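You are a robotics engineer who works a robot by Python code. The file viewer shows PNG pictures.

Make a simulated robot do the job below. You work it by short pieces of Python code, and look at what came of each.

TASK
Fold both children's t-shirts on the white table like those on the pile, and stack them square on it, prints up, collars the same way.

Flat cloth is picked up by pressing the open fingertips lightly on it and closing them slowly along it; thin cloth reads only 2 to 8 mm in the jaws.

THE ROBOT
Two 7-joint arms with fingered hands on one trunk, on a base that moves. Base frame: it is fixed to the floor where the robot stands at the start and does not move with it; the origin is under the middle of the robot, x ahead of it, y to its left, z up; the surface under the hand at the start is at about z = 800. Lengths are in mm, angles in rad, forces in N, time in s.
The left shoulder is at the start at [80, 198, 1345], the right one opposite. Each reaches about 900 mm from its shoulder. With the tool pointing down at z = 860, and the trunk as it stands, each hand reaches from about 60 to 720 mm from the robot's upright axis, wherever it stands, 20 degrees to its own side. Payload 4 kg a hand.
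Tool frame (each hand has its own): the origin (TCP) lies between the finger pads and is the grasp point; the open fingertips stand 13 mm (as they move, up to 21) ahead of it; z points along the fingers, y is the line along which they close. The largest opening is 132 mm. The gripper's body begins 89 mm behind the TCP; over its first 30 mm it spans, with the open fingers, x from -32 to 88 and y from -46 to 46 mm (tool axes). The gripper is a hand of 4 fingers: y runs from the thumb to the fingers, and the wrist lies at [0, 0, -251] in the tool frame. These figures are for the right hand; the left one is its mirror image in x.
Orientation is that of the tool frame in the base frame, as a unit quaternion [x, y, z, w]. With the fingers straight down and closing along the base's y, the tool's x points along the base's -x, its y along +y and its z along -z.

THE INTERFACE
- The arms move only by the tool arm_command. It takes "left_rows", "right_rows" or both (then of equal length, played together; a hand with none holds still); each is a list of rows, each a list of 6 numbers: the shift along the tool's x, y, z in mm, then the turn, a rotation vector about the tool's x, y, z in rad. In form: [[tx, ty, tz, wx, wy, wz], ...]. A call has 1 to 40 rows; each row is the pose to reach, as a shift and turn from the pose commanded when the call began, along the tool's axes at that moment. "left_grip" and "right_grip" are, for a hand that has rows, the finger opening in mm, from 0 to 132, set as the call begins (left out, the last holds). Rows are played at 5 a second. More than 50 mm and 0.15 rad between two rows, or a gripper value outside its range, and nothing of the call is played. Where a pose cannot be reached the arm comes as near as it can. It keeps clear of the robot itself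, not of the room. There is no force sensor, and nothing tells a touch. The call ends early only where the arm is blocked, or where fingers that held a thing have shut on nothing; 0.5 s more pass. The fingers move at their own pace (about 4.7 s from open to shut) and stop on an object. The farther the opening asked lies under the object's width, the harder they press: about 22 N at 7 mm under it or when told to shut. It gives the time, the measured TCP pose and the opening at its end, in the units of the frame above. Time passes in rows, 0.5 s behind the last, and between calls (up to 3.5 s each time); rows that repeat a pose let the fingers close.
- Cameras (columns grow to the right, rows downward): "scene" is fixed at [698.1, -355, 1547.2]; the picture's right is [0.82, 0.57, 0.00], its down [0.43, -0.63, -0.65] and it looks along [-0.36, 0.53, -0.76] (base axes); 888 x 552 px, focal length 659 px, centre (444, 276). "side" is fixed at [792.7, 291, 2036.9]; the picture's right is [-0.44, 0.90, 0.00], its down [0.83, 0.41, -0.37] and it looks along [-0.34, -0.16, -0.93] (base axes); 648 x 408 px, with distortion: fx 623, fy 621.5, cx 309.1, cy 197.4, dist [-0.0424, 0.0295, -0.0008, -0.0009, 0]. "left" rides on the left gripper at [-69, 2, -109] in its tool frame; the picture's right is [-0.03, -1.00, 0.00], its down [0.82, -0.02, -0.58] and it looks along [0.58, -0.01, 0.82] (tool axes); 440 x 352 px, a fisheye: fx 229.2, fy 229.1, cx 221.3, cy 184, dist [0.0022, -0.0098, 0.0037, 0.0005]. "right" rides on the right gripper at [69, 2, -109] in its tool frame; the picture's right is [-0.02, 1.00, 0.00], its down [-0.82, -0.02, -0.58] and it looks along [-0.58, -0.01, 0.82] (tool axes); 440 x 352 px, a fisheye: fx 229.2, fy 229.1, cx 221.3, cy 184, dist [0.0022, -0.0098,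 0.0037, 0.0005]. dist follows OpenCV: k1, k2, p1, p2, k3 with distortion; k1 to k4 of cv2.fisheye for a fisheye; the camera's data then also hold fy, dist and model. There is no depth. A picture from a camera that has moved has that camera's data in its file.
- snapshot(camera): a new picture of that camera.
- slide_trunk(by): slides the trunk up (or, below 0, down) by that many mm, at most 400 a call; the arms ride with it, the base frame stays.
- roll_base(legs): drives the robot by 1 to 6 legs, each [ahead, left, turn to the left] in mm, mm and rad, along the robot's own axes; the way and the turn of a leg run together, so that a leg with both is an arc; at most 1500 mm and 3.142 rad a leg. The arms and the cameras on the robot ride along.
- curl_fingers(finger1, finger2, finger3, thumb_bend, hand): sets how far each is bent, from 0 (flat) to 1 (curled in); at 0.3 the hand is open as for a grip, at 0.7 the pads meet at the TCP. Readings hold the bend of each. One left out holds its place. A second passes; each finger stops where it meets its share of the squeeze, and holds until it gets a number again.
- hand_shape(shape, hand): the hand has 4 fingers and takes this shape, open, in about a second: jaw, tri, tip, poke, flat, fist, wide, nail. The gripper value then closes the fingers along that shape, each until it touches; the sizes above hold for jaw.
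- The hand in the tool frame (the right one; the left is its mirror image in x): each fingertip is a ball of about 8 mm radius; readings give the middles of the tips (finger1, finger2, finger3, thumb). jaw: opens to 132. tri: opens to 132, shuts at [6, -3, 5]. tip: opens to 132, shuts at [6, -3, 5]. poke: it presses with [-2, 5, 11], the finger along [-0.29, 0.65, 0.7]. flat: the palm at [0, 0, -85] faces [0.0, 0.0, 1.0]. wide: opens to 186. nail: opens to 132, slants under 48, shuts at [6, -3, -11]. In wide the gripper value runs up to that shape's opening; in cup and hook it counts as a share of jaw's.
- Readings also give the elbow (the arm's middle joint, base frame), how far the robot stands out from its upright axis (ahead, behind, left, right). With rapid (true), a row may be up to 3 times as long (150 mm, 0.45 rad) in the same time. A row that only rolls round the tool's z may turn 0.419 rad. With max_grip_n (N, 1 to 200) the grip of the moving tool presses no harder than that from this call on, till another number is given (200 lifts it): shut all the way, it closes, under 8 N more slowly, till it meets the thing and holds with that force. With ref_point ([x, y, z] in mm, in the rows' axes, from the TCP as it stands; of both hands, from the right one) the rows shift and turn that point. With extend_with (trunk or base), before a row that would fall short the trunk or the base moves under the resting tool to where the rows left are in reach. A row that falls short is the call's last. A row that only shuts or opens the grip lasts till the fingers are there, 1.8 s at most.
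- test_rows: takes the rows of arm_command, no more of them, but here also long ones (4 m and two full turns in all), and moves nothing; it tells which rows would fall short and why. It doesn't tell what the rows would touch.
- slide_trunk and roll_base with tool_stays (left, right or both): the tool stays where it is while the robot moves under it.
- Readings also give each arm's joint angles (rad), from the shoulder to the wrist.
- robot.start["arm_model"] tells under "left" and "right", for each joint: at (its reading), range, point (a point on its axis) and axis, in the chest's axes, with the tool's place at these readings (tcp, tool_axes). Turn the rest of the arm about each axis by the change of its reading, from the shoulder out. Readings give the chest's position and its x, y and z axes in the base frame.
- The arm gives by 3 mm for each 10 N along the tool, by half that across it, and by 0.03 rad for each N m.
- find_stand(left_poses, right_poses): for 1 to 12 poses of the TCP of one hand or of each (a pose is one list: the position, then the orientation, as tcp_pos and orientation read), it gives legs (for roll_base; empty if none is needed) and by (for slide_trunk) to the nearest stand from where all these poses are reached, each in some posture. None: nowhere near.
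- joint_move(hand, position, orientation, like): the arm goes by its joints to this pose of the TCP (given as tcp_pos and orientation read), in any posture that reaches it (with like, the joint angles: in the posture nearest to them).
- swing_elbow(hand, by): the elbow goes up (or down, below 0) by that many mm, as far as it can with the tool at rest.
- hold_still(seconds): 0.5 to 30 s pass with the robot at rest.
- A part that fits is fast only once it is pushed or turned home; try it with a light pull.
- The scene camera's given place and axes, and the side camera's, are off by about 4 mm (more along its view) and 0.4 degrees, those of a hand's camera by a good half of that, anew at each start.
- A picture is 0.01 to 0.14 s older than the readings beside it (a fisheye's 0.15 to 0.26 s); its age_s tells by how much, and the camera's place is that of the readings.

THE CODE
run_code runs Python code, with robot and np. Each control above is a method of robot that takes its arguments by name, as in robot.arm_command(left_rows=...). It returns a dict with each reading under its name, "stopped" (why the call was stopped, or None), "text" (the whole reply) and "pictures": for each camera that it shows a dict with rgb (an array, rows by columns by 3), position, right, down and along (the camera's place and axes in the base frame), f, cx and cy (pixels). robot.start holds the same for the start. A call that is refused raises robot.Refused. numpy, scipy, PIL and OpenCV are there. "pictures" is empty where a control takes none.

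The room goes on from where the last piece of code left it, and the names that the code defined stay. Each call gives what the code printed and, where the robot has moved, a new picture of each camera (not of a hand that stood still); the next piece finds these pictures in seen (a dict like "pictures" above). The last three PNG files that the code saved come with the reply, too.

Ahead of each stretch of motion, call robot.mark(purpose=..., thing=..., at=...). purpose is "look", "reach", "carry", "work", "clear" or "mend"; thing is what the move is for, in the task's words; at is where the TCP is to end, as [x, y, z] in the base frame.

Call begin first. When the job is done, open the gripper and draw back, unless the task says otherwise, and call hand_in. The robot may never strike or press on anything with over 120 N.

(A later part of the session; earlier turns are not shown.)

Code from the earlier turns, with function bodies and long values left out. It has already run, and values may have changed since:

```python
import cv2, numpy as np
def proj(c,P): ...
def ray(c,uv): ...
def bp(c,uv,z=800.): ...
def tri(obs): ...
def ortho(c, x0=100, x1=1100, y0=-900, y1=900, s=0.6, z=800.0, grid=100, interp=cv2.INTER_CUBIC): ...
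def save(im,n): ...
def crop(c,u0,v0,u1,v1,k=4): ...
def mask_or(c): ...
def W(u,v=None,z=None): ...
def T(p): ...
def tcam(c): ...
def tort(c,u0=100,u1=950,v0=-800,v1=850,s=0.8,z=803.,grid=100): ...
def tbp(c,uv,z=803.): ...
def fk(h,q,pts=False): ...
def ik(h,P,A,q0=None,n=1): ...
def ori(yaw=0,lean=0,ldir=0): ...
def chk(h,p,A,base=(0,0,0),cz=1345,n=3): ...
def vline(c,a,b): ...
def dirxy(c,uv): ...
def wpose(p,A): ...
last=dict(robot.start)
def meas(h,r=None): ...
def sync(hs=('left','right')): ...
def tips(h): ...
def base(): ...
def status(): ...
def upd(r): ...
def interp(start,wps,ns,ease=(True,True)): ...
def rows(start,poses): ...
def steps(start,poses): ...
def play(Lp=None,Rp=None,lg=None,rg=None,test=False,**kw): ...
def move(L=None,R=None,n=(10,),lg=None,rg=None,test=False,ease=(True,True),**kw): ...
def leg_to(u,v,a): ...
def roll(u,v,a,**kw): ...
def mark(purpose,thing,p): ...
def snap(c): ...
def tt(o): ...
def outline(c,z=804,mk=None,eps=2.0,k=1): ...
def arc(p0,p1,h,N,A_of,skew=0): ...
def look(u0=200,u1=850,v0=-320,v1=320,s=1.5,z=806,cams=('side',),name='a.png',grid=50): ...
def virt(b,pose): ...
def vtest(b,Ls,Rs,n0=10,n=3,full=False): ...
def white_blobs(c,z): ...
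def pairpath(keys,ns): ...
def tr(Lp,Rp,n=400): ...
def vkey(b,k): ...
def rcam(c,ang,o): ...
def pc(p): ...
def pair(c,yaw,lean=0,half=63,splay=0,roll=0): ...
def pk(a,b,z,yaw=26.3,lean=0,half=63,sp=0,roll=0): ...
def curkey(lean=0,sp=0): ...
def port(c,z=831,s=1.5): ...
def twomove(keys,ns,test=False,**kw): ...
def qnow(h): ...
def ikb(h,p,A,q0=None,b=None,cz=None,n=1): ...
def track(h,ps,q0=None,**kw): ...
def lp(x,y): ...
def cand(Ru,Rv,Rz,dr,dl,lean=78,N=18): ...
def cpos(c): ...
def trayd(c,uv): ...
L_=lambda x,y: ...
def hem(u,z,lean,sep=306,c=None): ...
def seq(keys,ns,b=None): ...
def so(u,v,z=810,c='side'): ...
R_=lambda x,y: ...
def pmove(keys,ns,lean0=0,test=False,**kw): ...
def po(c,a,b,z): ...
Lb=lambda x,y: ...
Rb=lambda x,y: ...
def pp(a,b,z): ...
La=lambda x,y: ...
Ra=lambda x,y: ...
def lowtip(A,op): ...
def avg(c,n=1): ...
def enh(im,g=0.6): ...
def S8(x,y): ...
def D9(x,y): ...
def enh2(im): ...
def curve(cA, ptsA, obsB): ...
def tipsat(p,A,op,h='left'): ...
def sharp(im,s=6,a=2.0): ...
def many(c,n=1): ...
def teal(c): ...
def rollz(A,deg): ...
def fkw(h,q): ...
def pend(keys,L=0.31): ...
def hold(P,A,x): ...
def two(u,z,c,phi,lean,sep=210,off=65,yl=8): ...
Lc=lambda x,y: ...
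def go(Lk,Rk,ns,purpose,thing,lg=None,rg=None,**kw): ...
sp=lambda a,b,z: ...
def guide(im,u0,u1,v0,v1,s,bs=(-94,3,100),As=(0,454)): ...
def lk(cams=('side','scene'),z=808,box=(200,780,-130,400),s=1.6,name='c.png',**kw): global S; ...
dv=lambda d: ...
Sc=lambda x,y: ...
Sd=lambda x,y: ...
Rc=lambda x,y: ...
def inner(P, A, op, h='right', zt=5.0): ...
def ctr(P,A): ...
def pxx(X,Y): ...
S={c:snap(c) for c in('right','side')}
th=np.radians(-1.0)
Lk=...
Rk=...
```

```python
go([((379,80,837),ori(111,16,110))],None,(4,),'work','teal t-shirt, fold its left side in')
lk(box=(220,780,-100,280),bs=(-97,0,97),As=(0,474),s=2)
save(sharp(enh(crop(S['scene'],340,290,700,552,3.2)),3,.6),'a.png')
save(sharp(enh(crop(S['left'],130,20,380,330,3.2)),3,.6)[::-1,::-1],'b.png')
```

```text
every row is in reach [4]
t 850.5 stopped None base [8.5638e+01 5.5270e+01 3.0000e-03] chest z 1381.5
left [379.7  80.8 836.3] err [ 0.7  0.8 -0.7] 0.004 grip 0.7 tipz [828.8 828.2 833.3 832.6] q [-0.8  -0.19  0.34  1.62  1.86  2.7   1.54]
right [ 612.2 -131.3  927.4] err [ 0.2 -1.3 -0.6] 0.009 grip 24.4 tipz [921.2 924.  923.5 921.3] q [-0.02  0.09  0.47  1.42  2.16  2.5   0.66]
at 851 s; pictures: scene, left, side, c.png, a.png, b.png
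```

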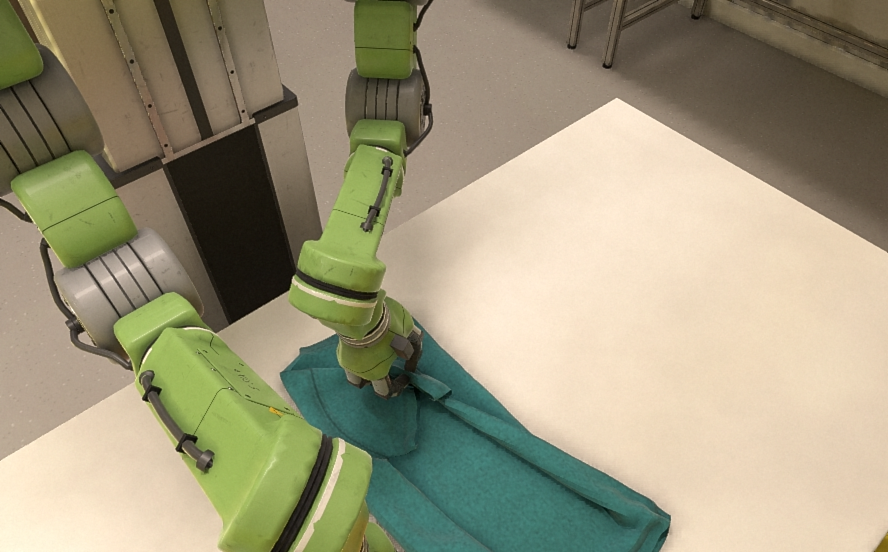

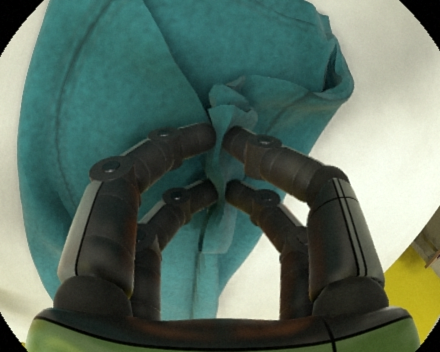

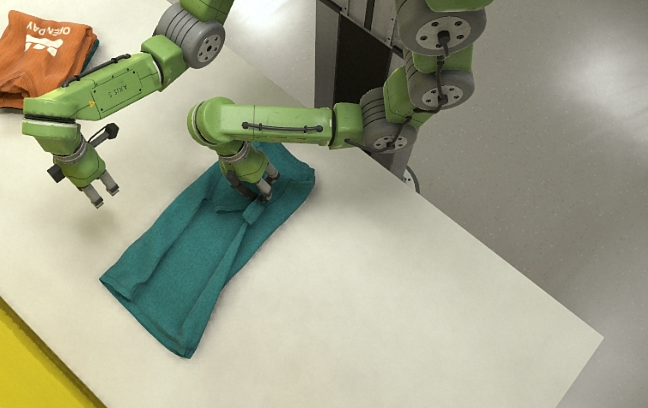

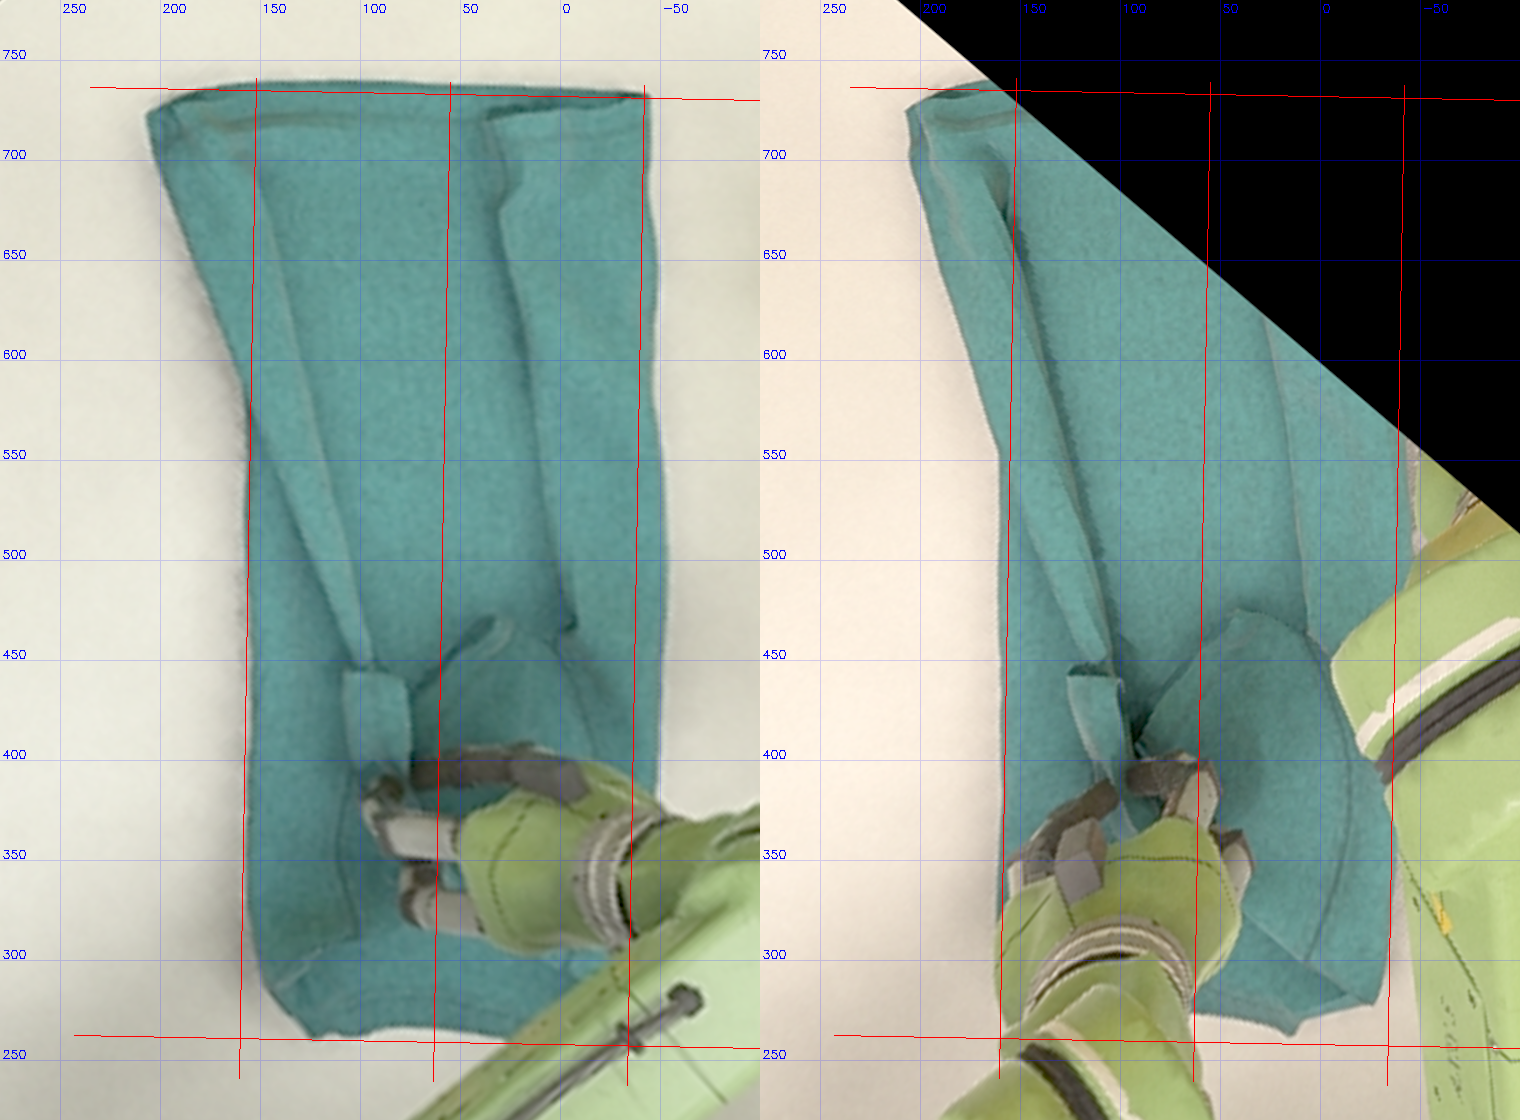

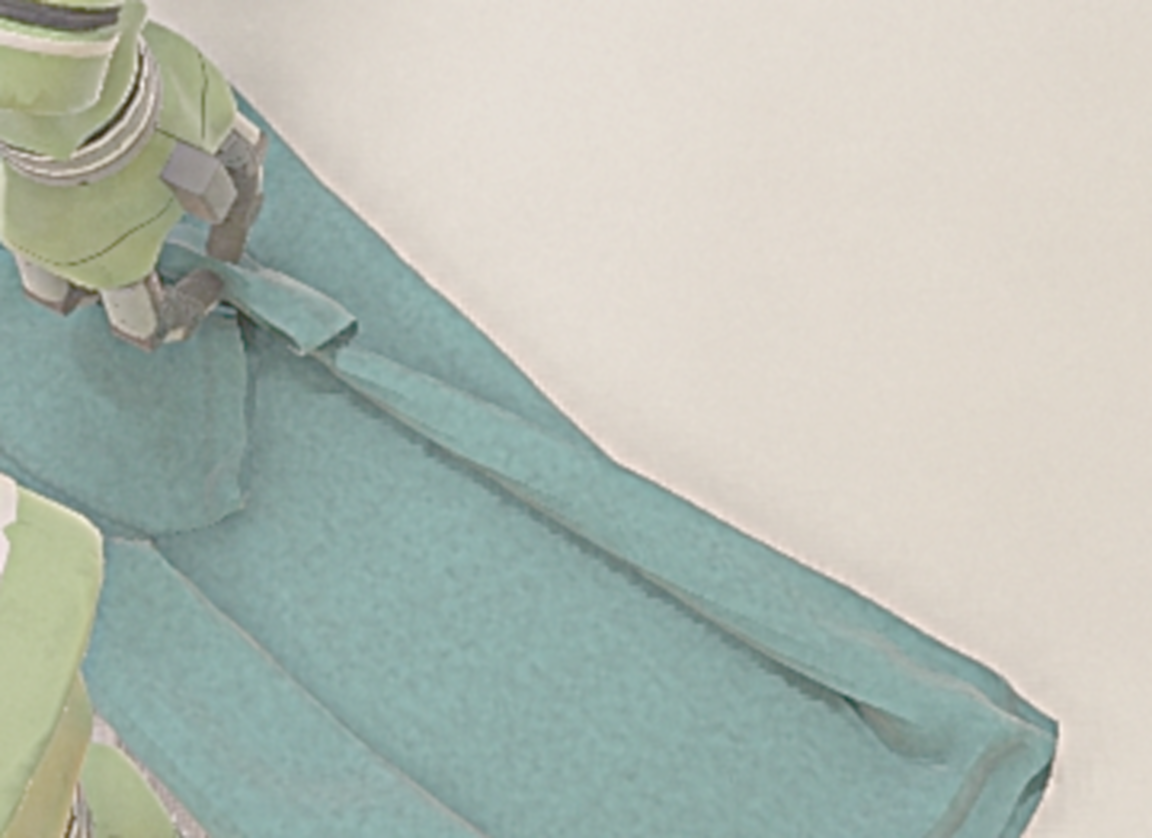

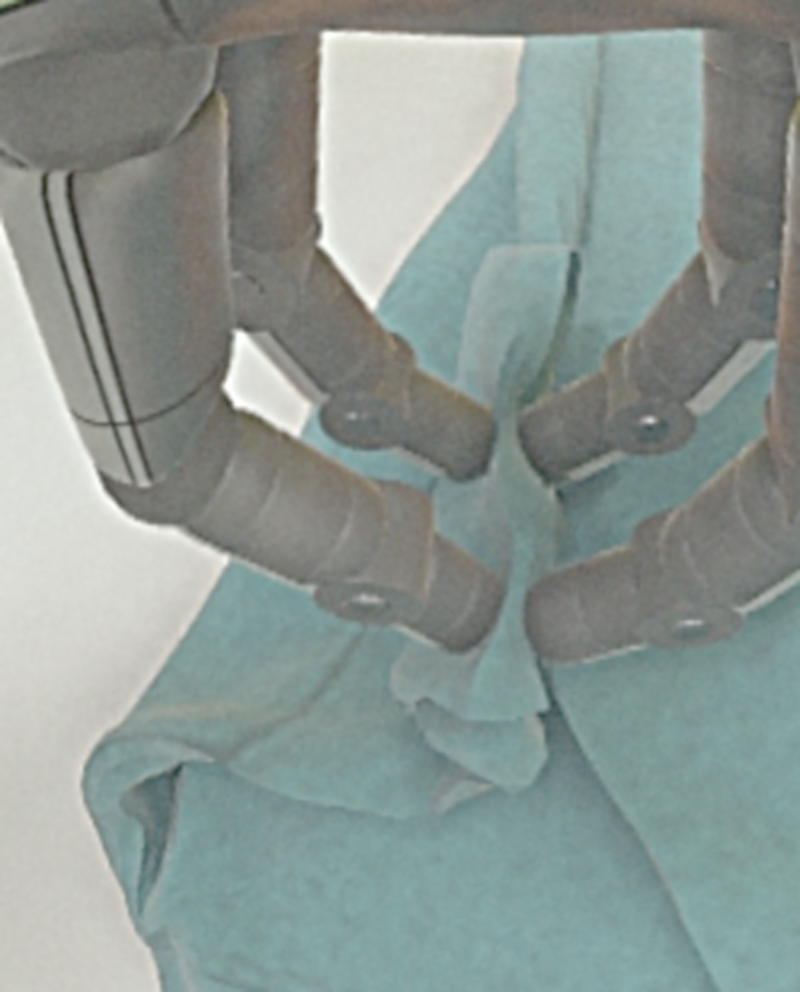

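```python
Lk=[ctr((380,80,830),ori(109,6,110)),ctr((382,72,828),ori(106,0,0)),ctr((392,12,827.5),ori(103,2,-77)),ctr((402,8,868),ori(103,2,-77)),ctr((520,130,915),ori(103,2,0)),ctr((640,185,895),ori(105,2,0))]
go(Lk,None,(3,2,5,3,5,5),'work','teal t-shirt, smooth its left cuff',lg=30)
lk(box=(220,780,-100,280),bs=(-97,0,97),As=(0,474),s=2)
save(sharp(enh(crop(S['scene'],270,290,700,552,3.2)),3,.6),'a.png')
save(guide(enh(tort(S['left'],560,780,60,280,4,806,20)),560,780,60,280,4,bs=(-97,0,97),As=(0,474)),'b.png')
```

```text
every row is in reach [3, 2, 5, 3, 5, 5]
t 859.9 stopped None base [8.5638e+01 5.5270e+01 3.0000e-03] chest z 1381.5
left [641.3 185.9 898.7] err [ 1.4  0.9 -1.3] 0.003 grip 29.7 tipz [893.3 894.8 893.8 893.1] q [-0.15  0.28  0.27  1.32  2.28  2.32  1.12]
right [ 612.2 -131.3  927.4] err [ 0.2 -1.3 -0.6] 0.009 grip 24.4 tipz [921.2 924.  923.5 921.3] q [-0.02  0.09  0.47  1.42  2.16  2.5   0.65]
at 860 s; pictures: scene, left, side, c.png, a.png, b.png
```

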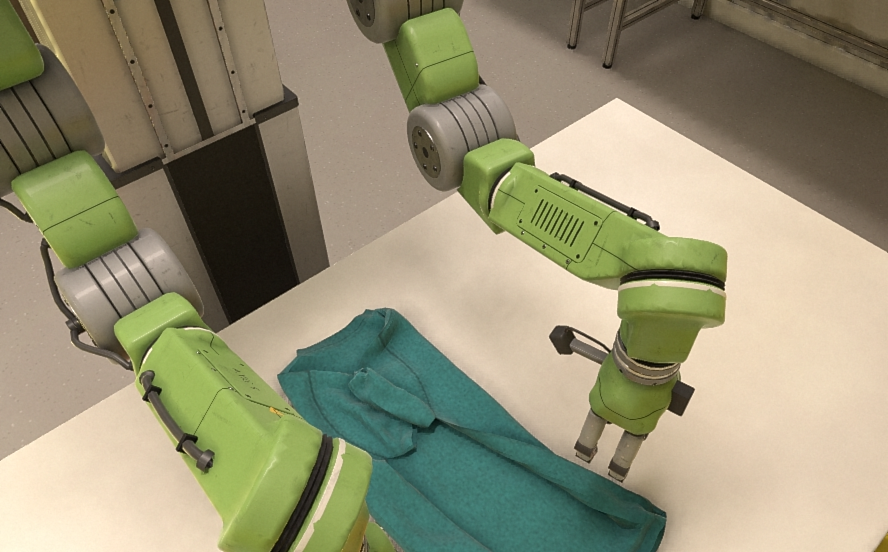

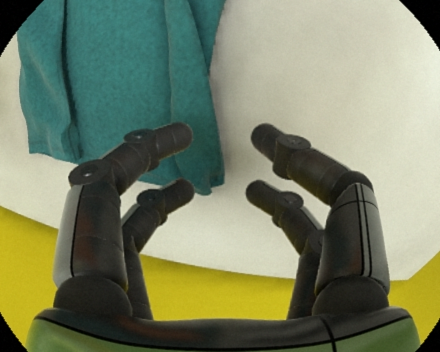

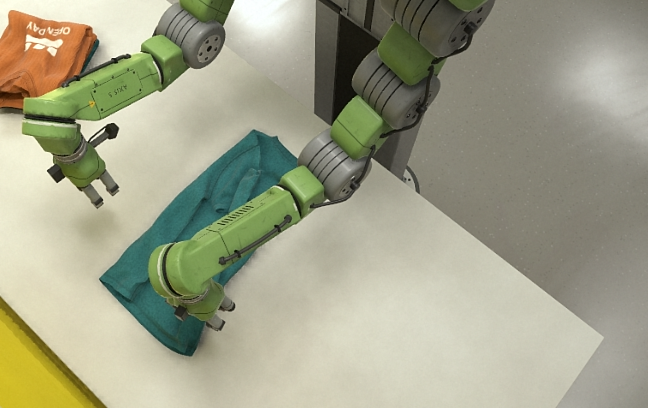

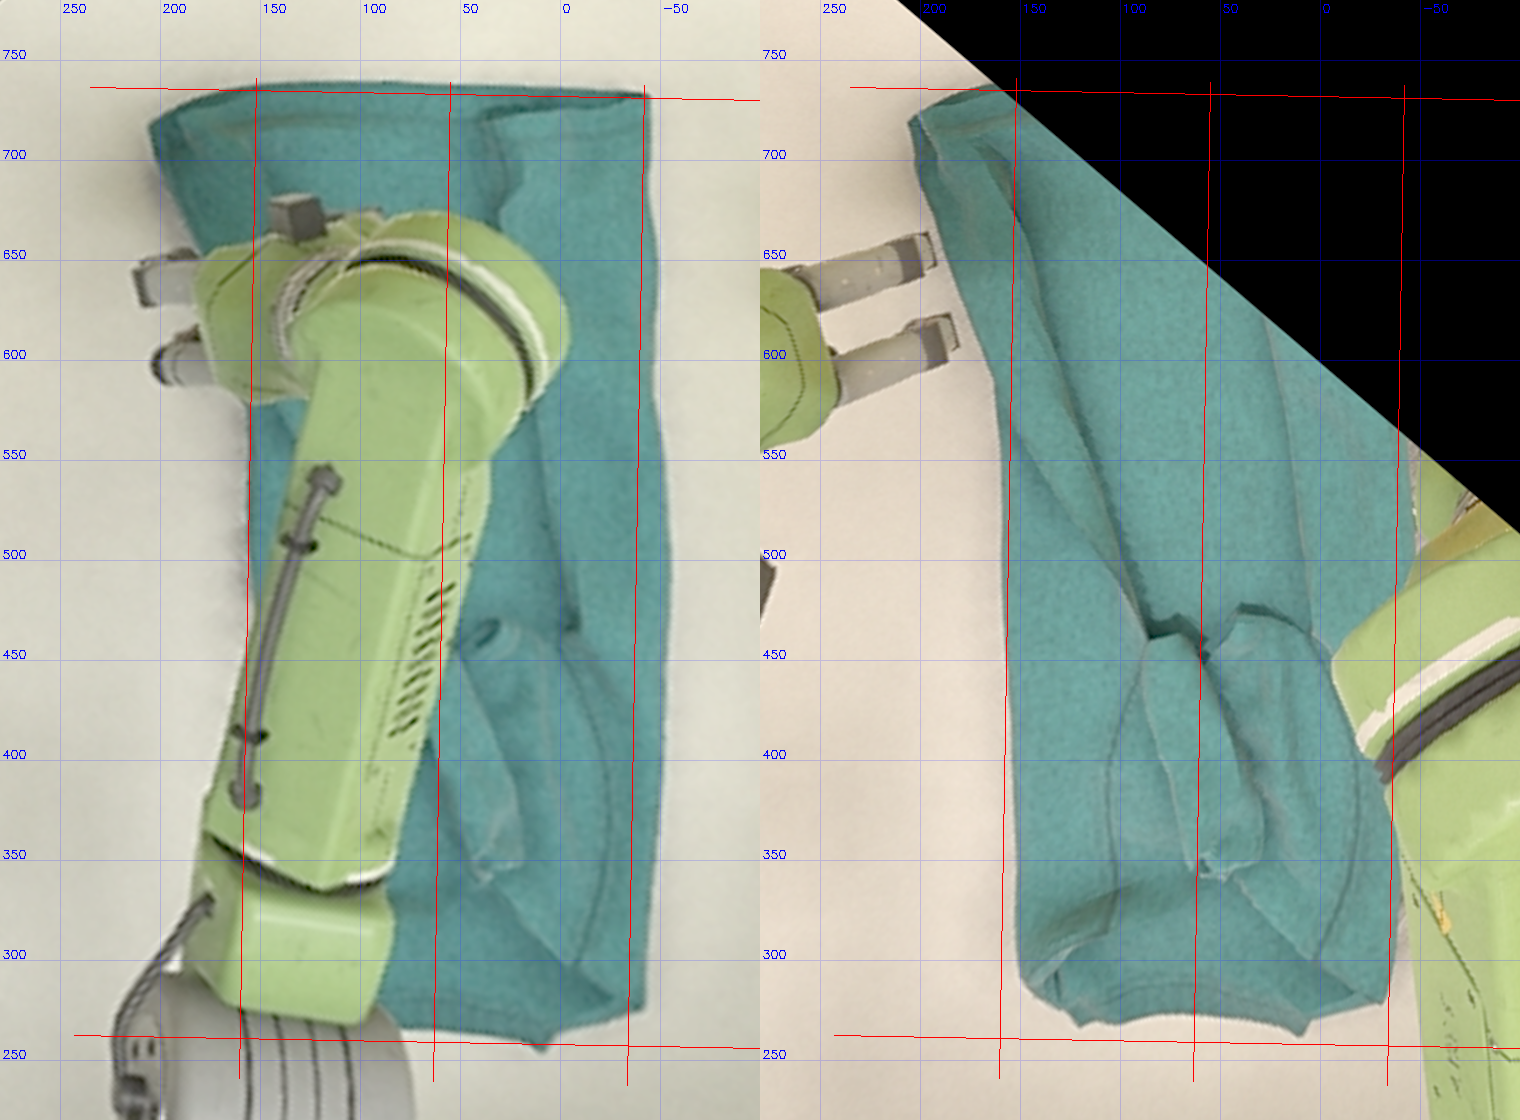

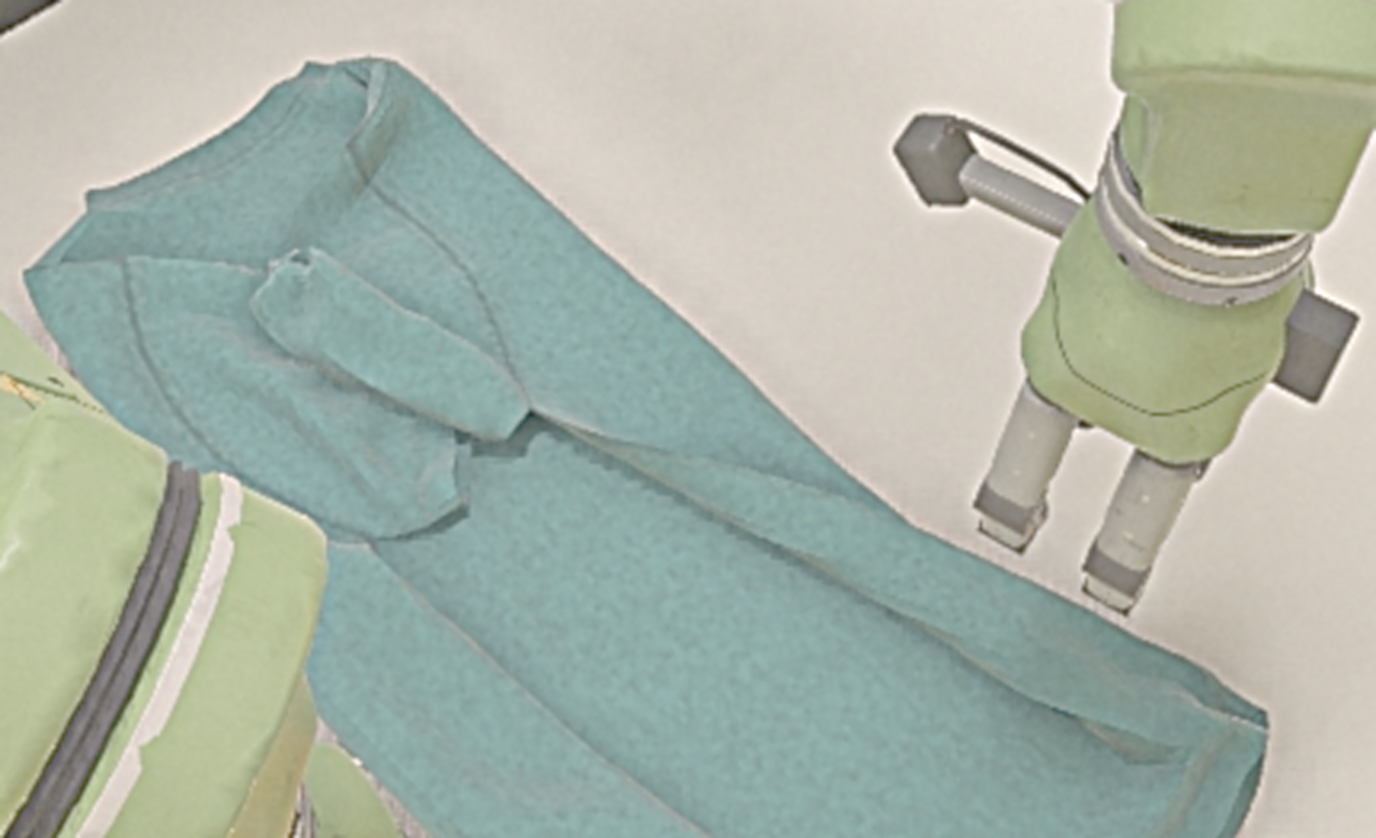

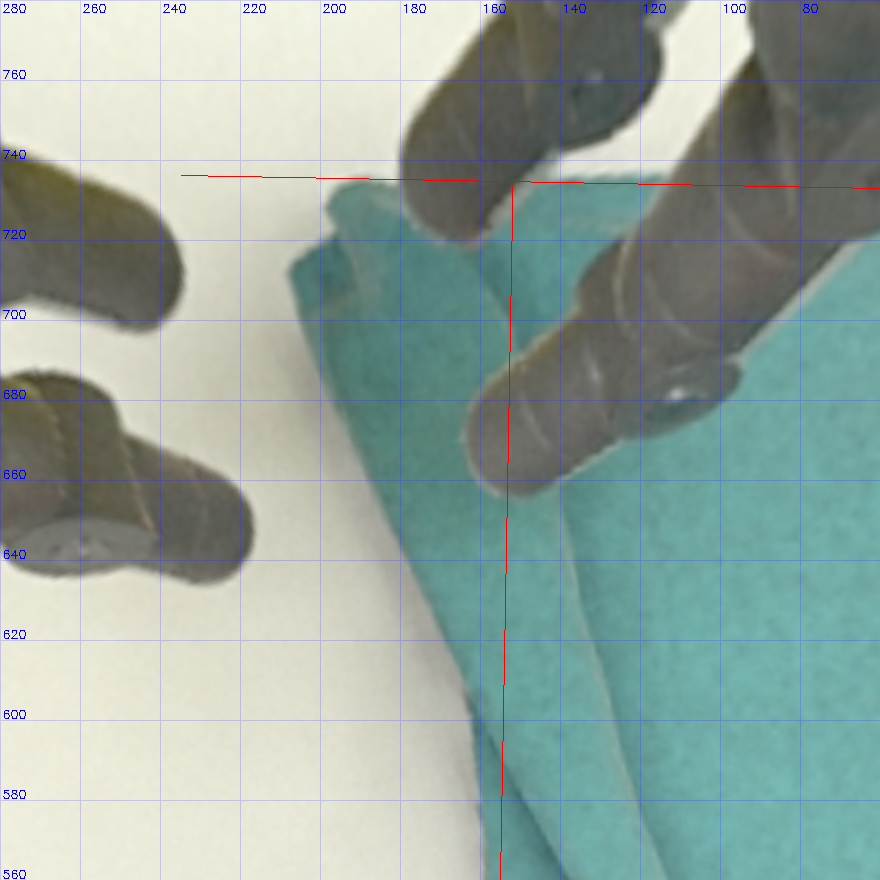

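```python
AL=ori(109,3.5,-71); nL=dv(109)
GL=np.array([684.5,187.,813.3])
print(tipsat(GL,AL,26).round(1))
if go([(GL+[-6,1,30],AL),(GL,AL)],None,(4,4),'reach','teal t-shirt, its left hem corner',lg=26):
    S={c:snap(c) for c in('left',)}
    print(tips('left').round(1))
    save(sharp(enh(crop(S['left'],110,40,330,240,4.5)),4,.6)[::-1,::-1],'a.png')
```

```text
[[708.4 172.8 809.6]
 [674.4 161.  809.6]
 [660.8 200.7 807. ]
 [694.8 212.4 807. ]]
every row is in reach [4, 4]
t 862.0 stopped None base [8.5638e+01 5.5270e+01 3.0000e-03] chest z 1381.6
left [686.  187.9 815.9] err [1.5 0.9 2.6] 0.002 grip 25.7 tipz [811.8 811.9 810.3 809.4] q [-0.1   0.56  0.    0.96  2.63  1.81  1.43]
right [ 611.7 -131.4  927.7] err [-0.3 -1.4 -0.3] 0.007 grip 24.4 tipz [921.4 924.3 923.9 921.6] q [-0.02  0.09  0.47  1.42  2.16  2.5   0.65]
[[675.2 162.9 811.8]
 [709.8 173.6 811.9]
 [696.  213.3 810.3]
 [661.8 199.9 809.4]]
at 862 s; pictures: scene, left, side, a.png
```

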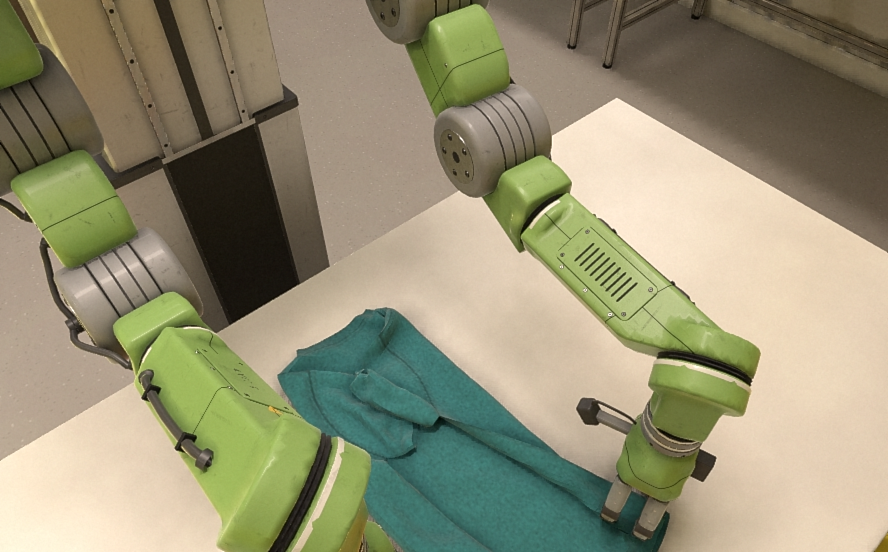

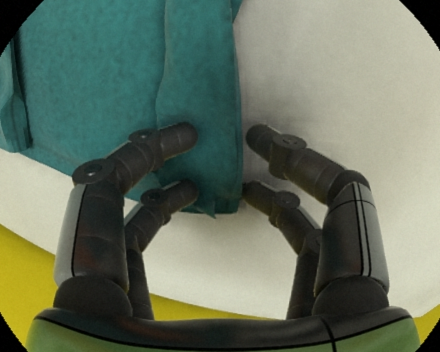

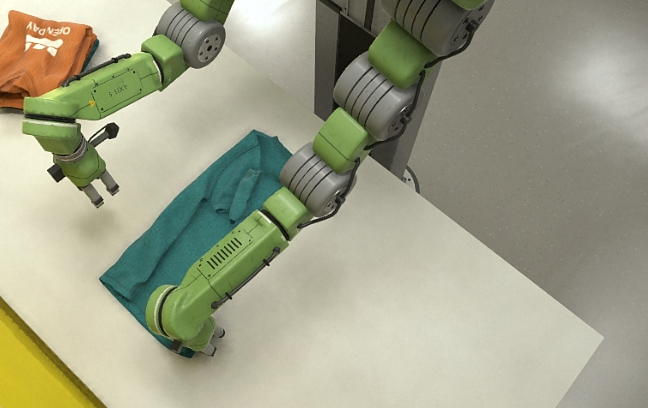

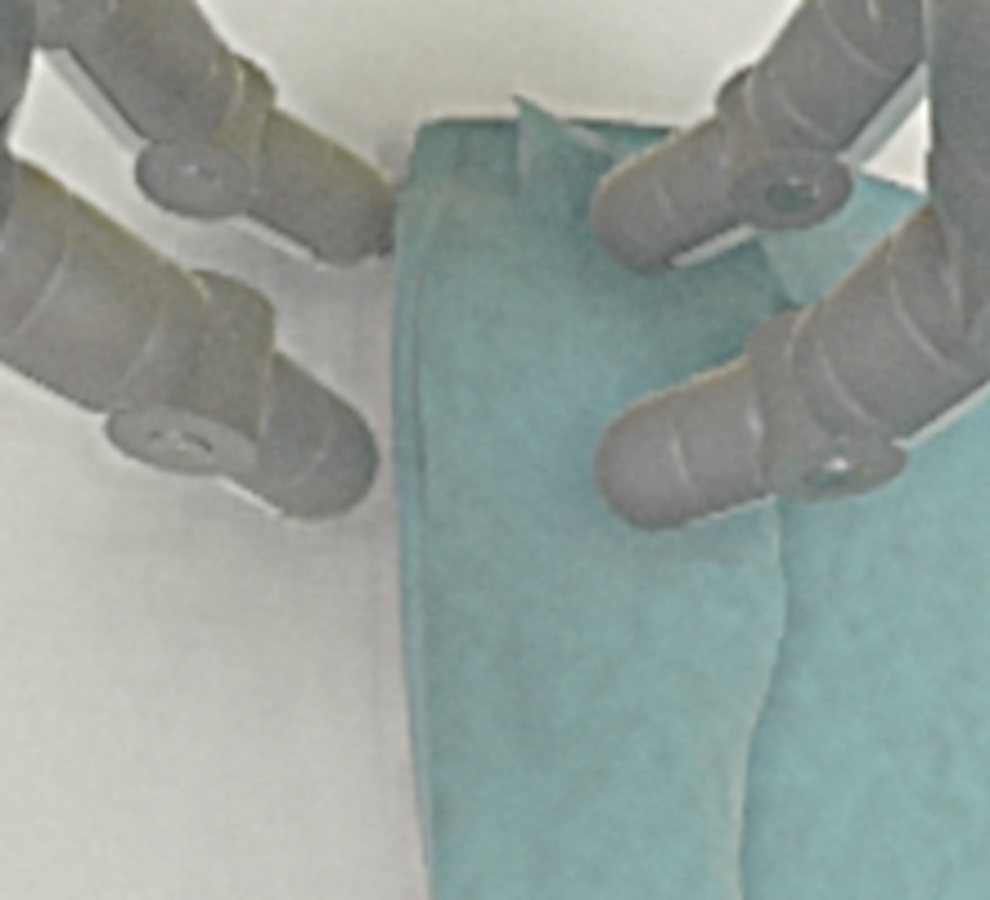

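```python
pl2=GL-10*nL+[0,0,.8]
mark('work','teal t-shirt, pinch its left hem corner',pl2)
move([(pl2,None),(pl2,None)],None,n=(4,3),lg=0,ease=(False,True)); print(last['left_fingertips']); status()
S={c:snap(c) for c in('left',)}
save(sharp(enh(crop(S['left'],110,40,330,240,4.5)),4,.6)[::-1,::-1],'a.png')
```

```text
[[-18.5, 8.1, 6.4], [18.2, 8.2, 6.2], [17.8, -8.0, 7.3], [-18.8, -6.8, 5.6]]
t 863.9 stopped None base [8.5638e+01 5.5270e+01 3.0000e-03] chest z 1381.6
left [691.  178.6 817. ] err [3.3 1.  2.9] 0.007 grip 0.0 tipz [811.  811.4 809.3 810.9] q [-0.12  0.58 -0.    0.94  2.64  1.79  1.46]
right [ 611.9 -131.4  927.5] err [-0.1 -1.4 -0.5] 0.007 grip 24.4 tipz [921.2 924.1 923.7 921.4] q [-0.02  0.09  0.47  1.42  2.16  2.5   0.65]
at 864 s; pictures: scene, left, side, a.png
```

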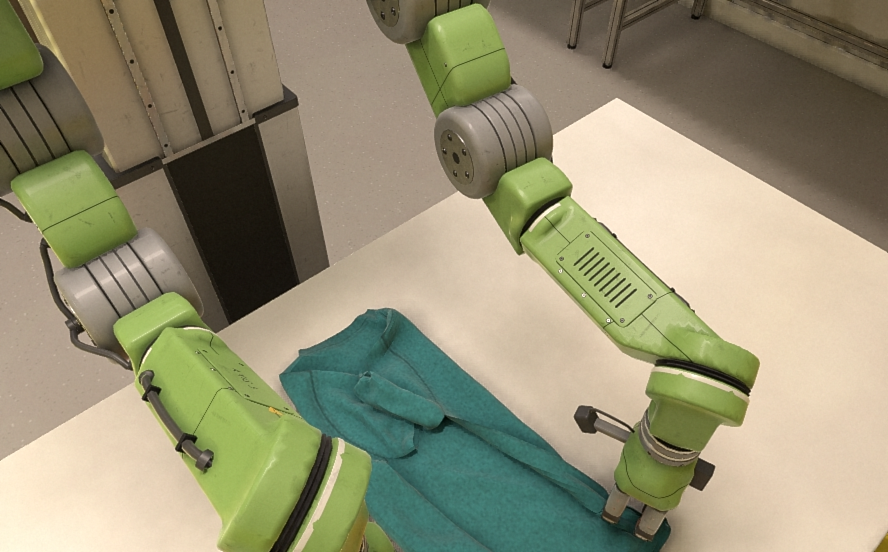

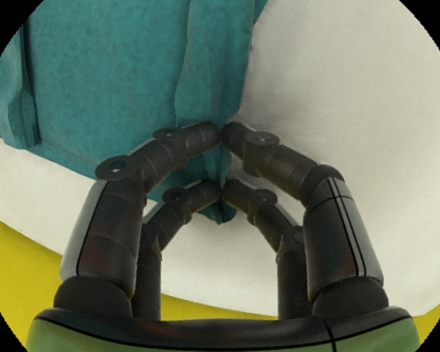

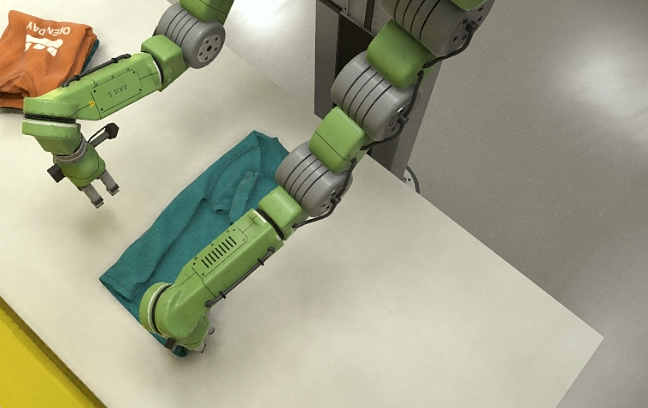

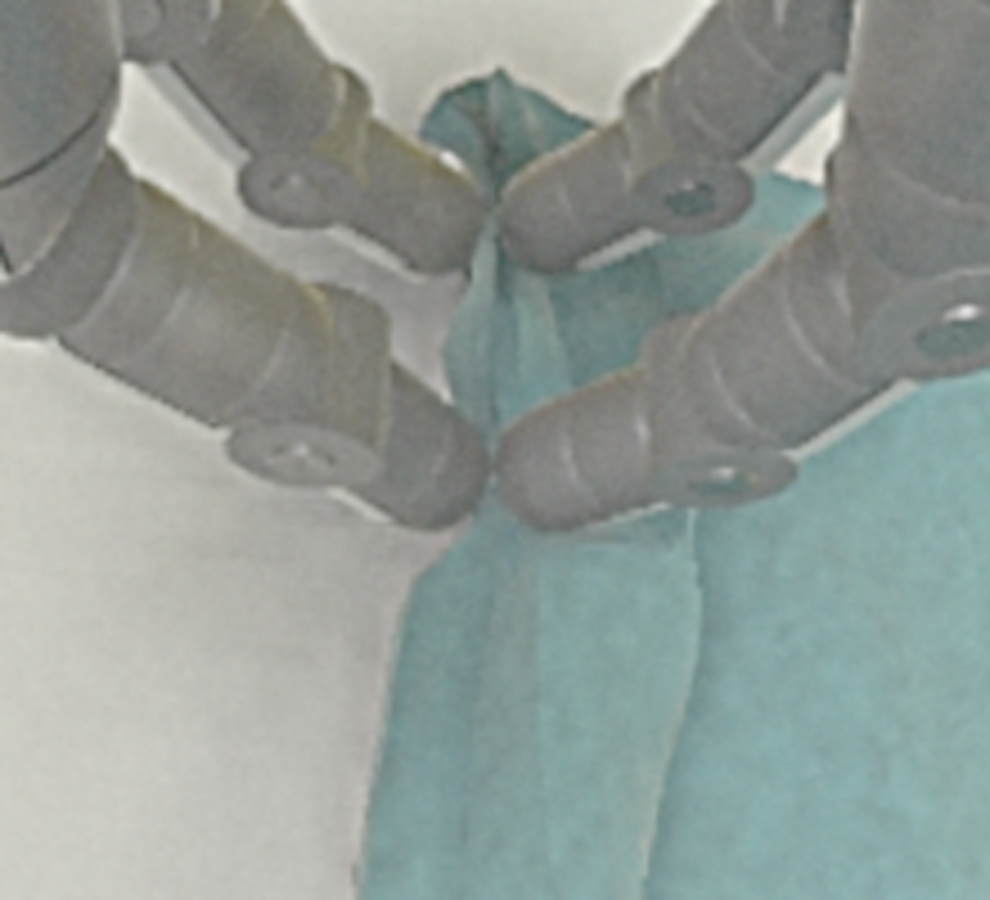

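```python
Lk=[ctr((693,174,827),ori(103,2,0)),ctr((700,154,841),ori(95,8,70)),ctr((702,124,837),ori(90,17,80))]
go(Lk,None,(3,3,4),'work','teal t-shirt, fold its left hem side in')
lk(box=(220,780,-100,280),bs=(-97,0,97),As=(0,474),s=2)
save(sharp(enh(crop(S['left'],110,20,330,240,4.5)),4,.6)[::-1,::-1],'a.png')
save(guide(enh(tort(S['left'],560,780,20,240,4,806,20)),560,780,20,240,4,bs=(-97,0,97),As=(0,474)),'b.png'); print(last['left_fingertips'])
```

```text
every row is in reach [3, 3, 4]
t 869.9 stopped None base [8.5638e+01 5.5270e+01 3.0000e-03] chest z 1381.5
left [702.5 123.1 840.9] err [ 0.8  0.5 -0.9] 0.005 grip 0.0 tipz [831.5 833.5 837.1 836.6] q [-0.38  0.8  -0.06  0.67  2.3   1.78  1.42]
right [ 612.2 -131.6  927.4] err [ 0.2 -1.6 -0.6] 0.009 grip 24.4 tipz [921.2 924.  923.5 921.3] q [-0.02  0.08  0.47  1.42  2.16  2.5   0.65]
[[-18.5, 8.1, 6.4], [18.2, 8.2, 6.2], [17.8, -8.0, 7.3], [-18.8, -6.8, 5.6]]
at 870 s; pictures: scene, left, side, c.png, a.png, b.png
```

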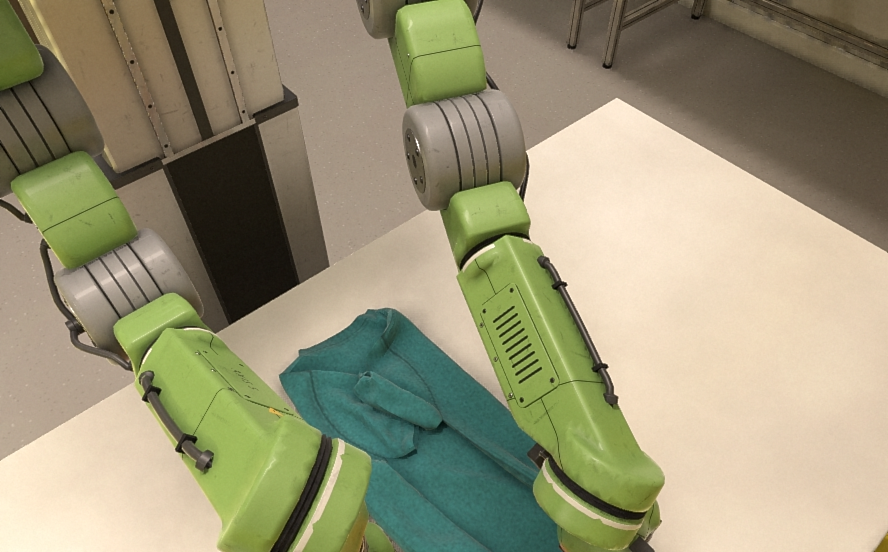

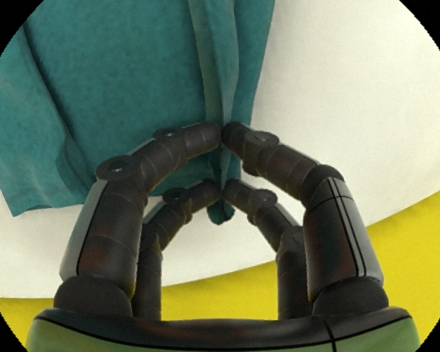

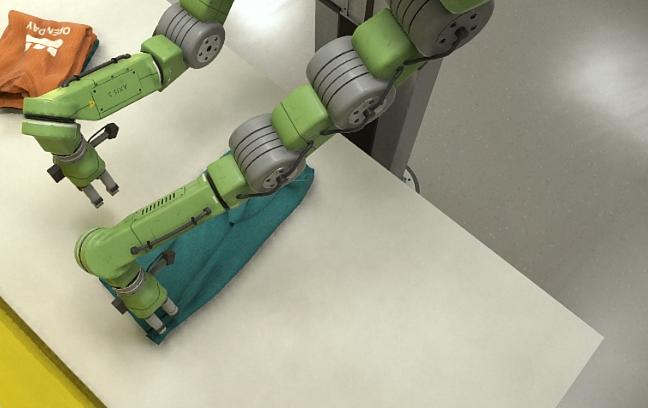

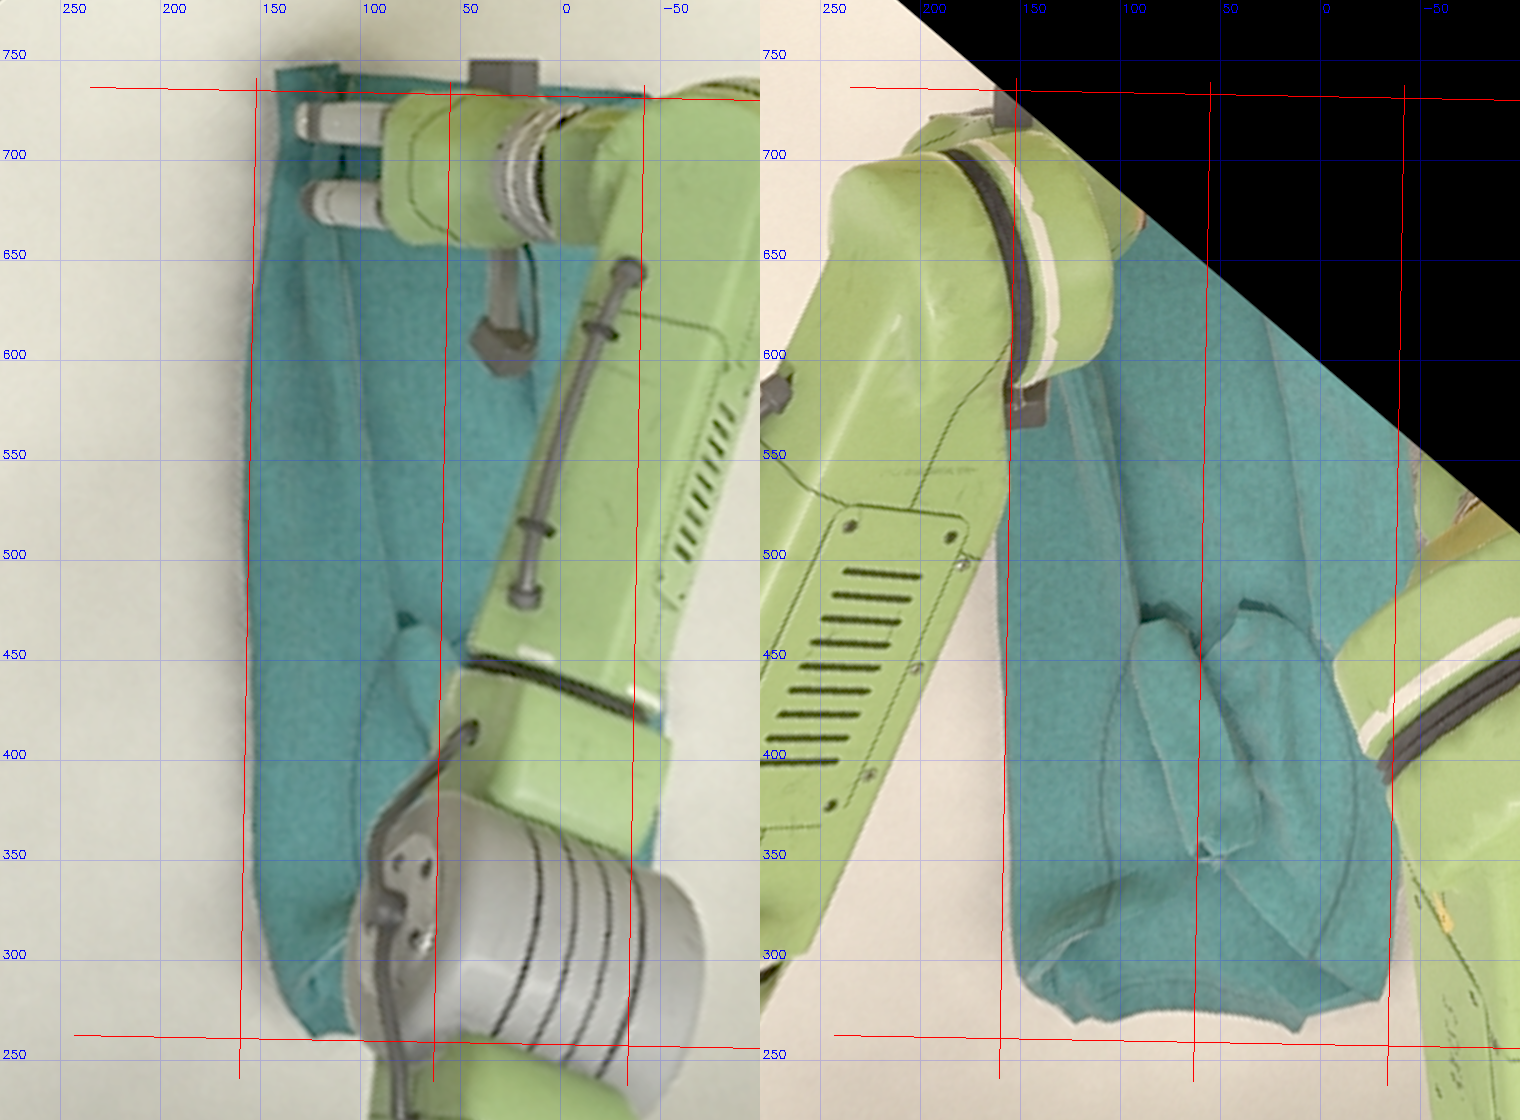

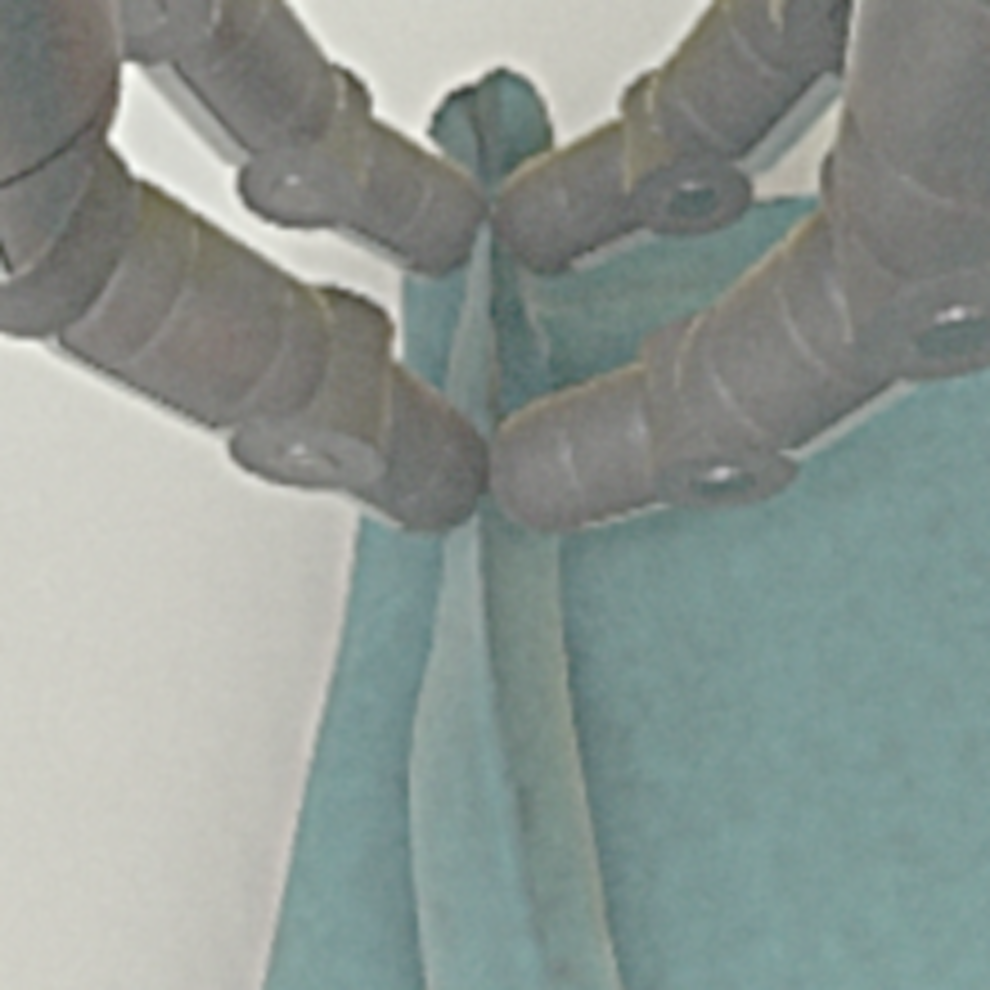

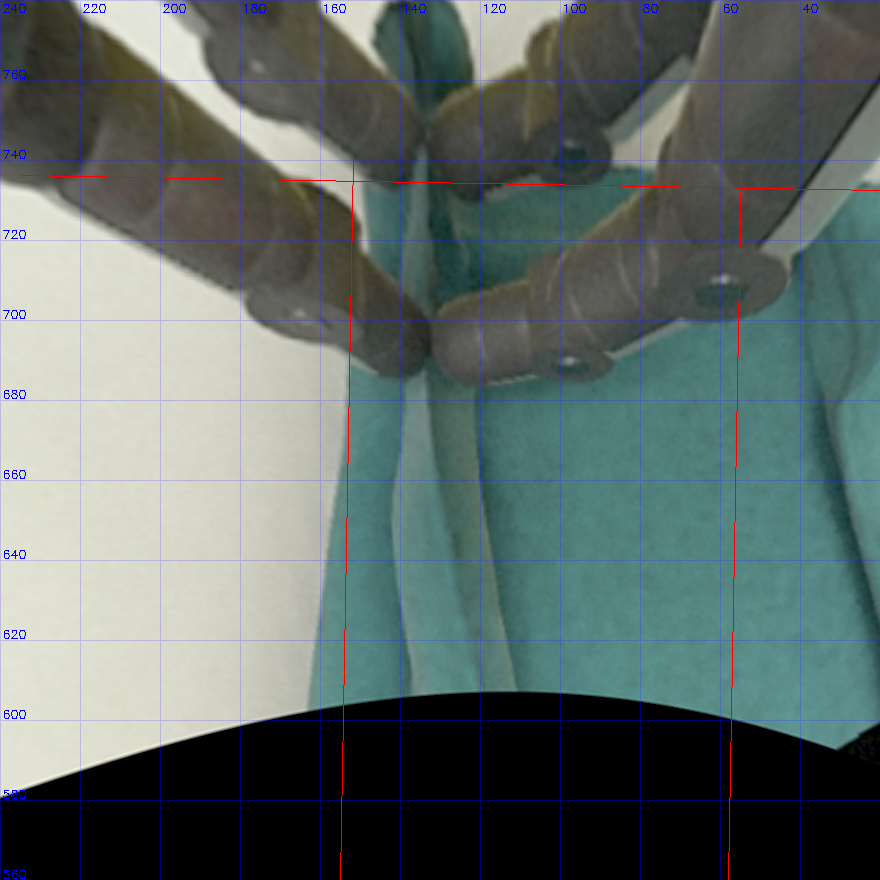

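```python
Lk=[ctr((696,102,828),ori(89,21,82))]
go(Lk,None,(4,),'work','teal t-shirt, fold its left hem side in')
lk(box=(220,780,-100,280),bs=(-97,0,97),As=(0,474),s=2)
save(sharp(enh(crop(S['left'],110,20,330,240,4.5)),4,.6)[::-1,::-1],'a.png')
```

```text
every row is in reach [4]
t 871.4 stopped None base [8.5638e+01 5.5270e+01 3.0000e-03] chest z 1382.1
left [697.6 102.6 832.5] err [ 1.8  2.4 -0.2] 0.012 grip 0.0 tipz [822.9 824.7 829.2 828.7] q [-0.44  1.05 -0.2   0.35  2.33  1.57  1.64]
right [ 612.2 -131.6  927.4] err [ 0.2 -1.6 -0.6] 0.009 grip 24.4 tipz [921.2 924.  923.5 921.3] q [-0.02  0.09  0.47  1.43  2.16  2.5   0.65]
at 871 s; pictures: scene, left, side, c.png, a.png
```

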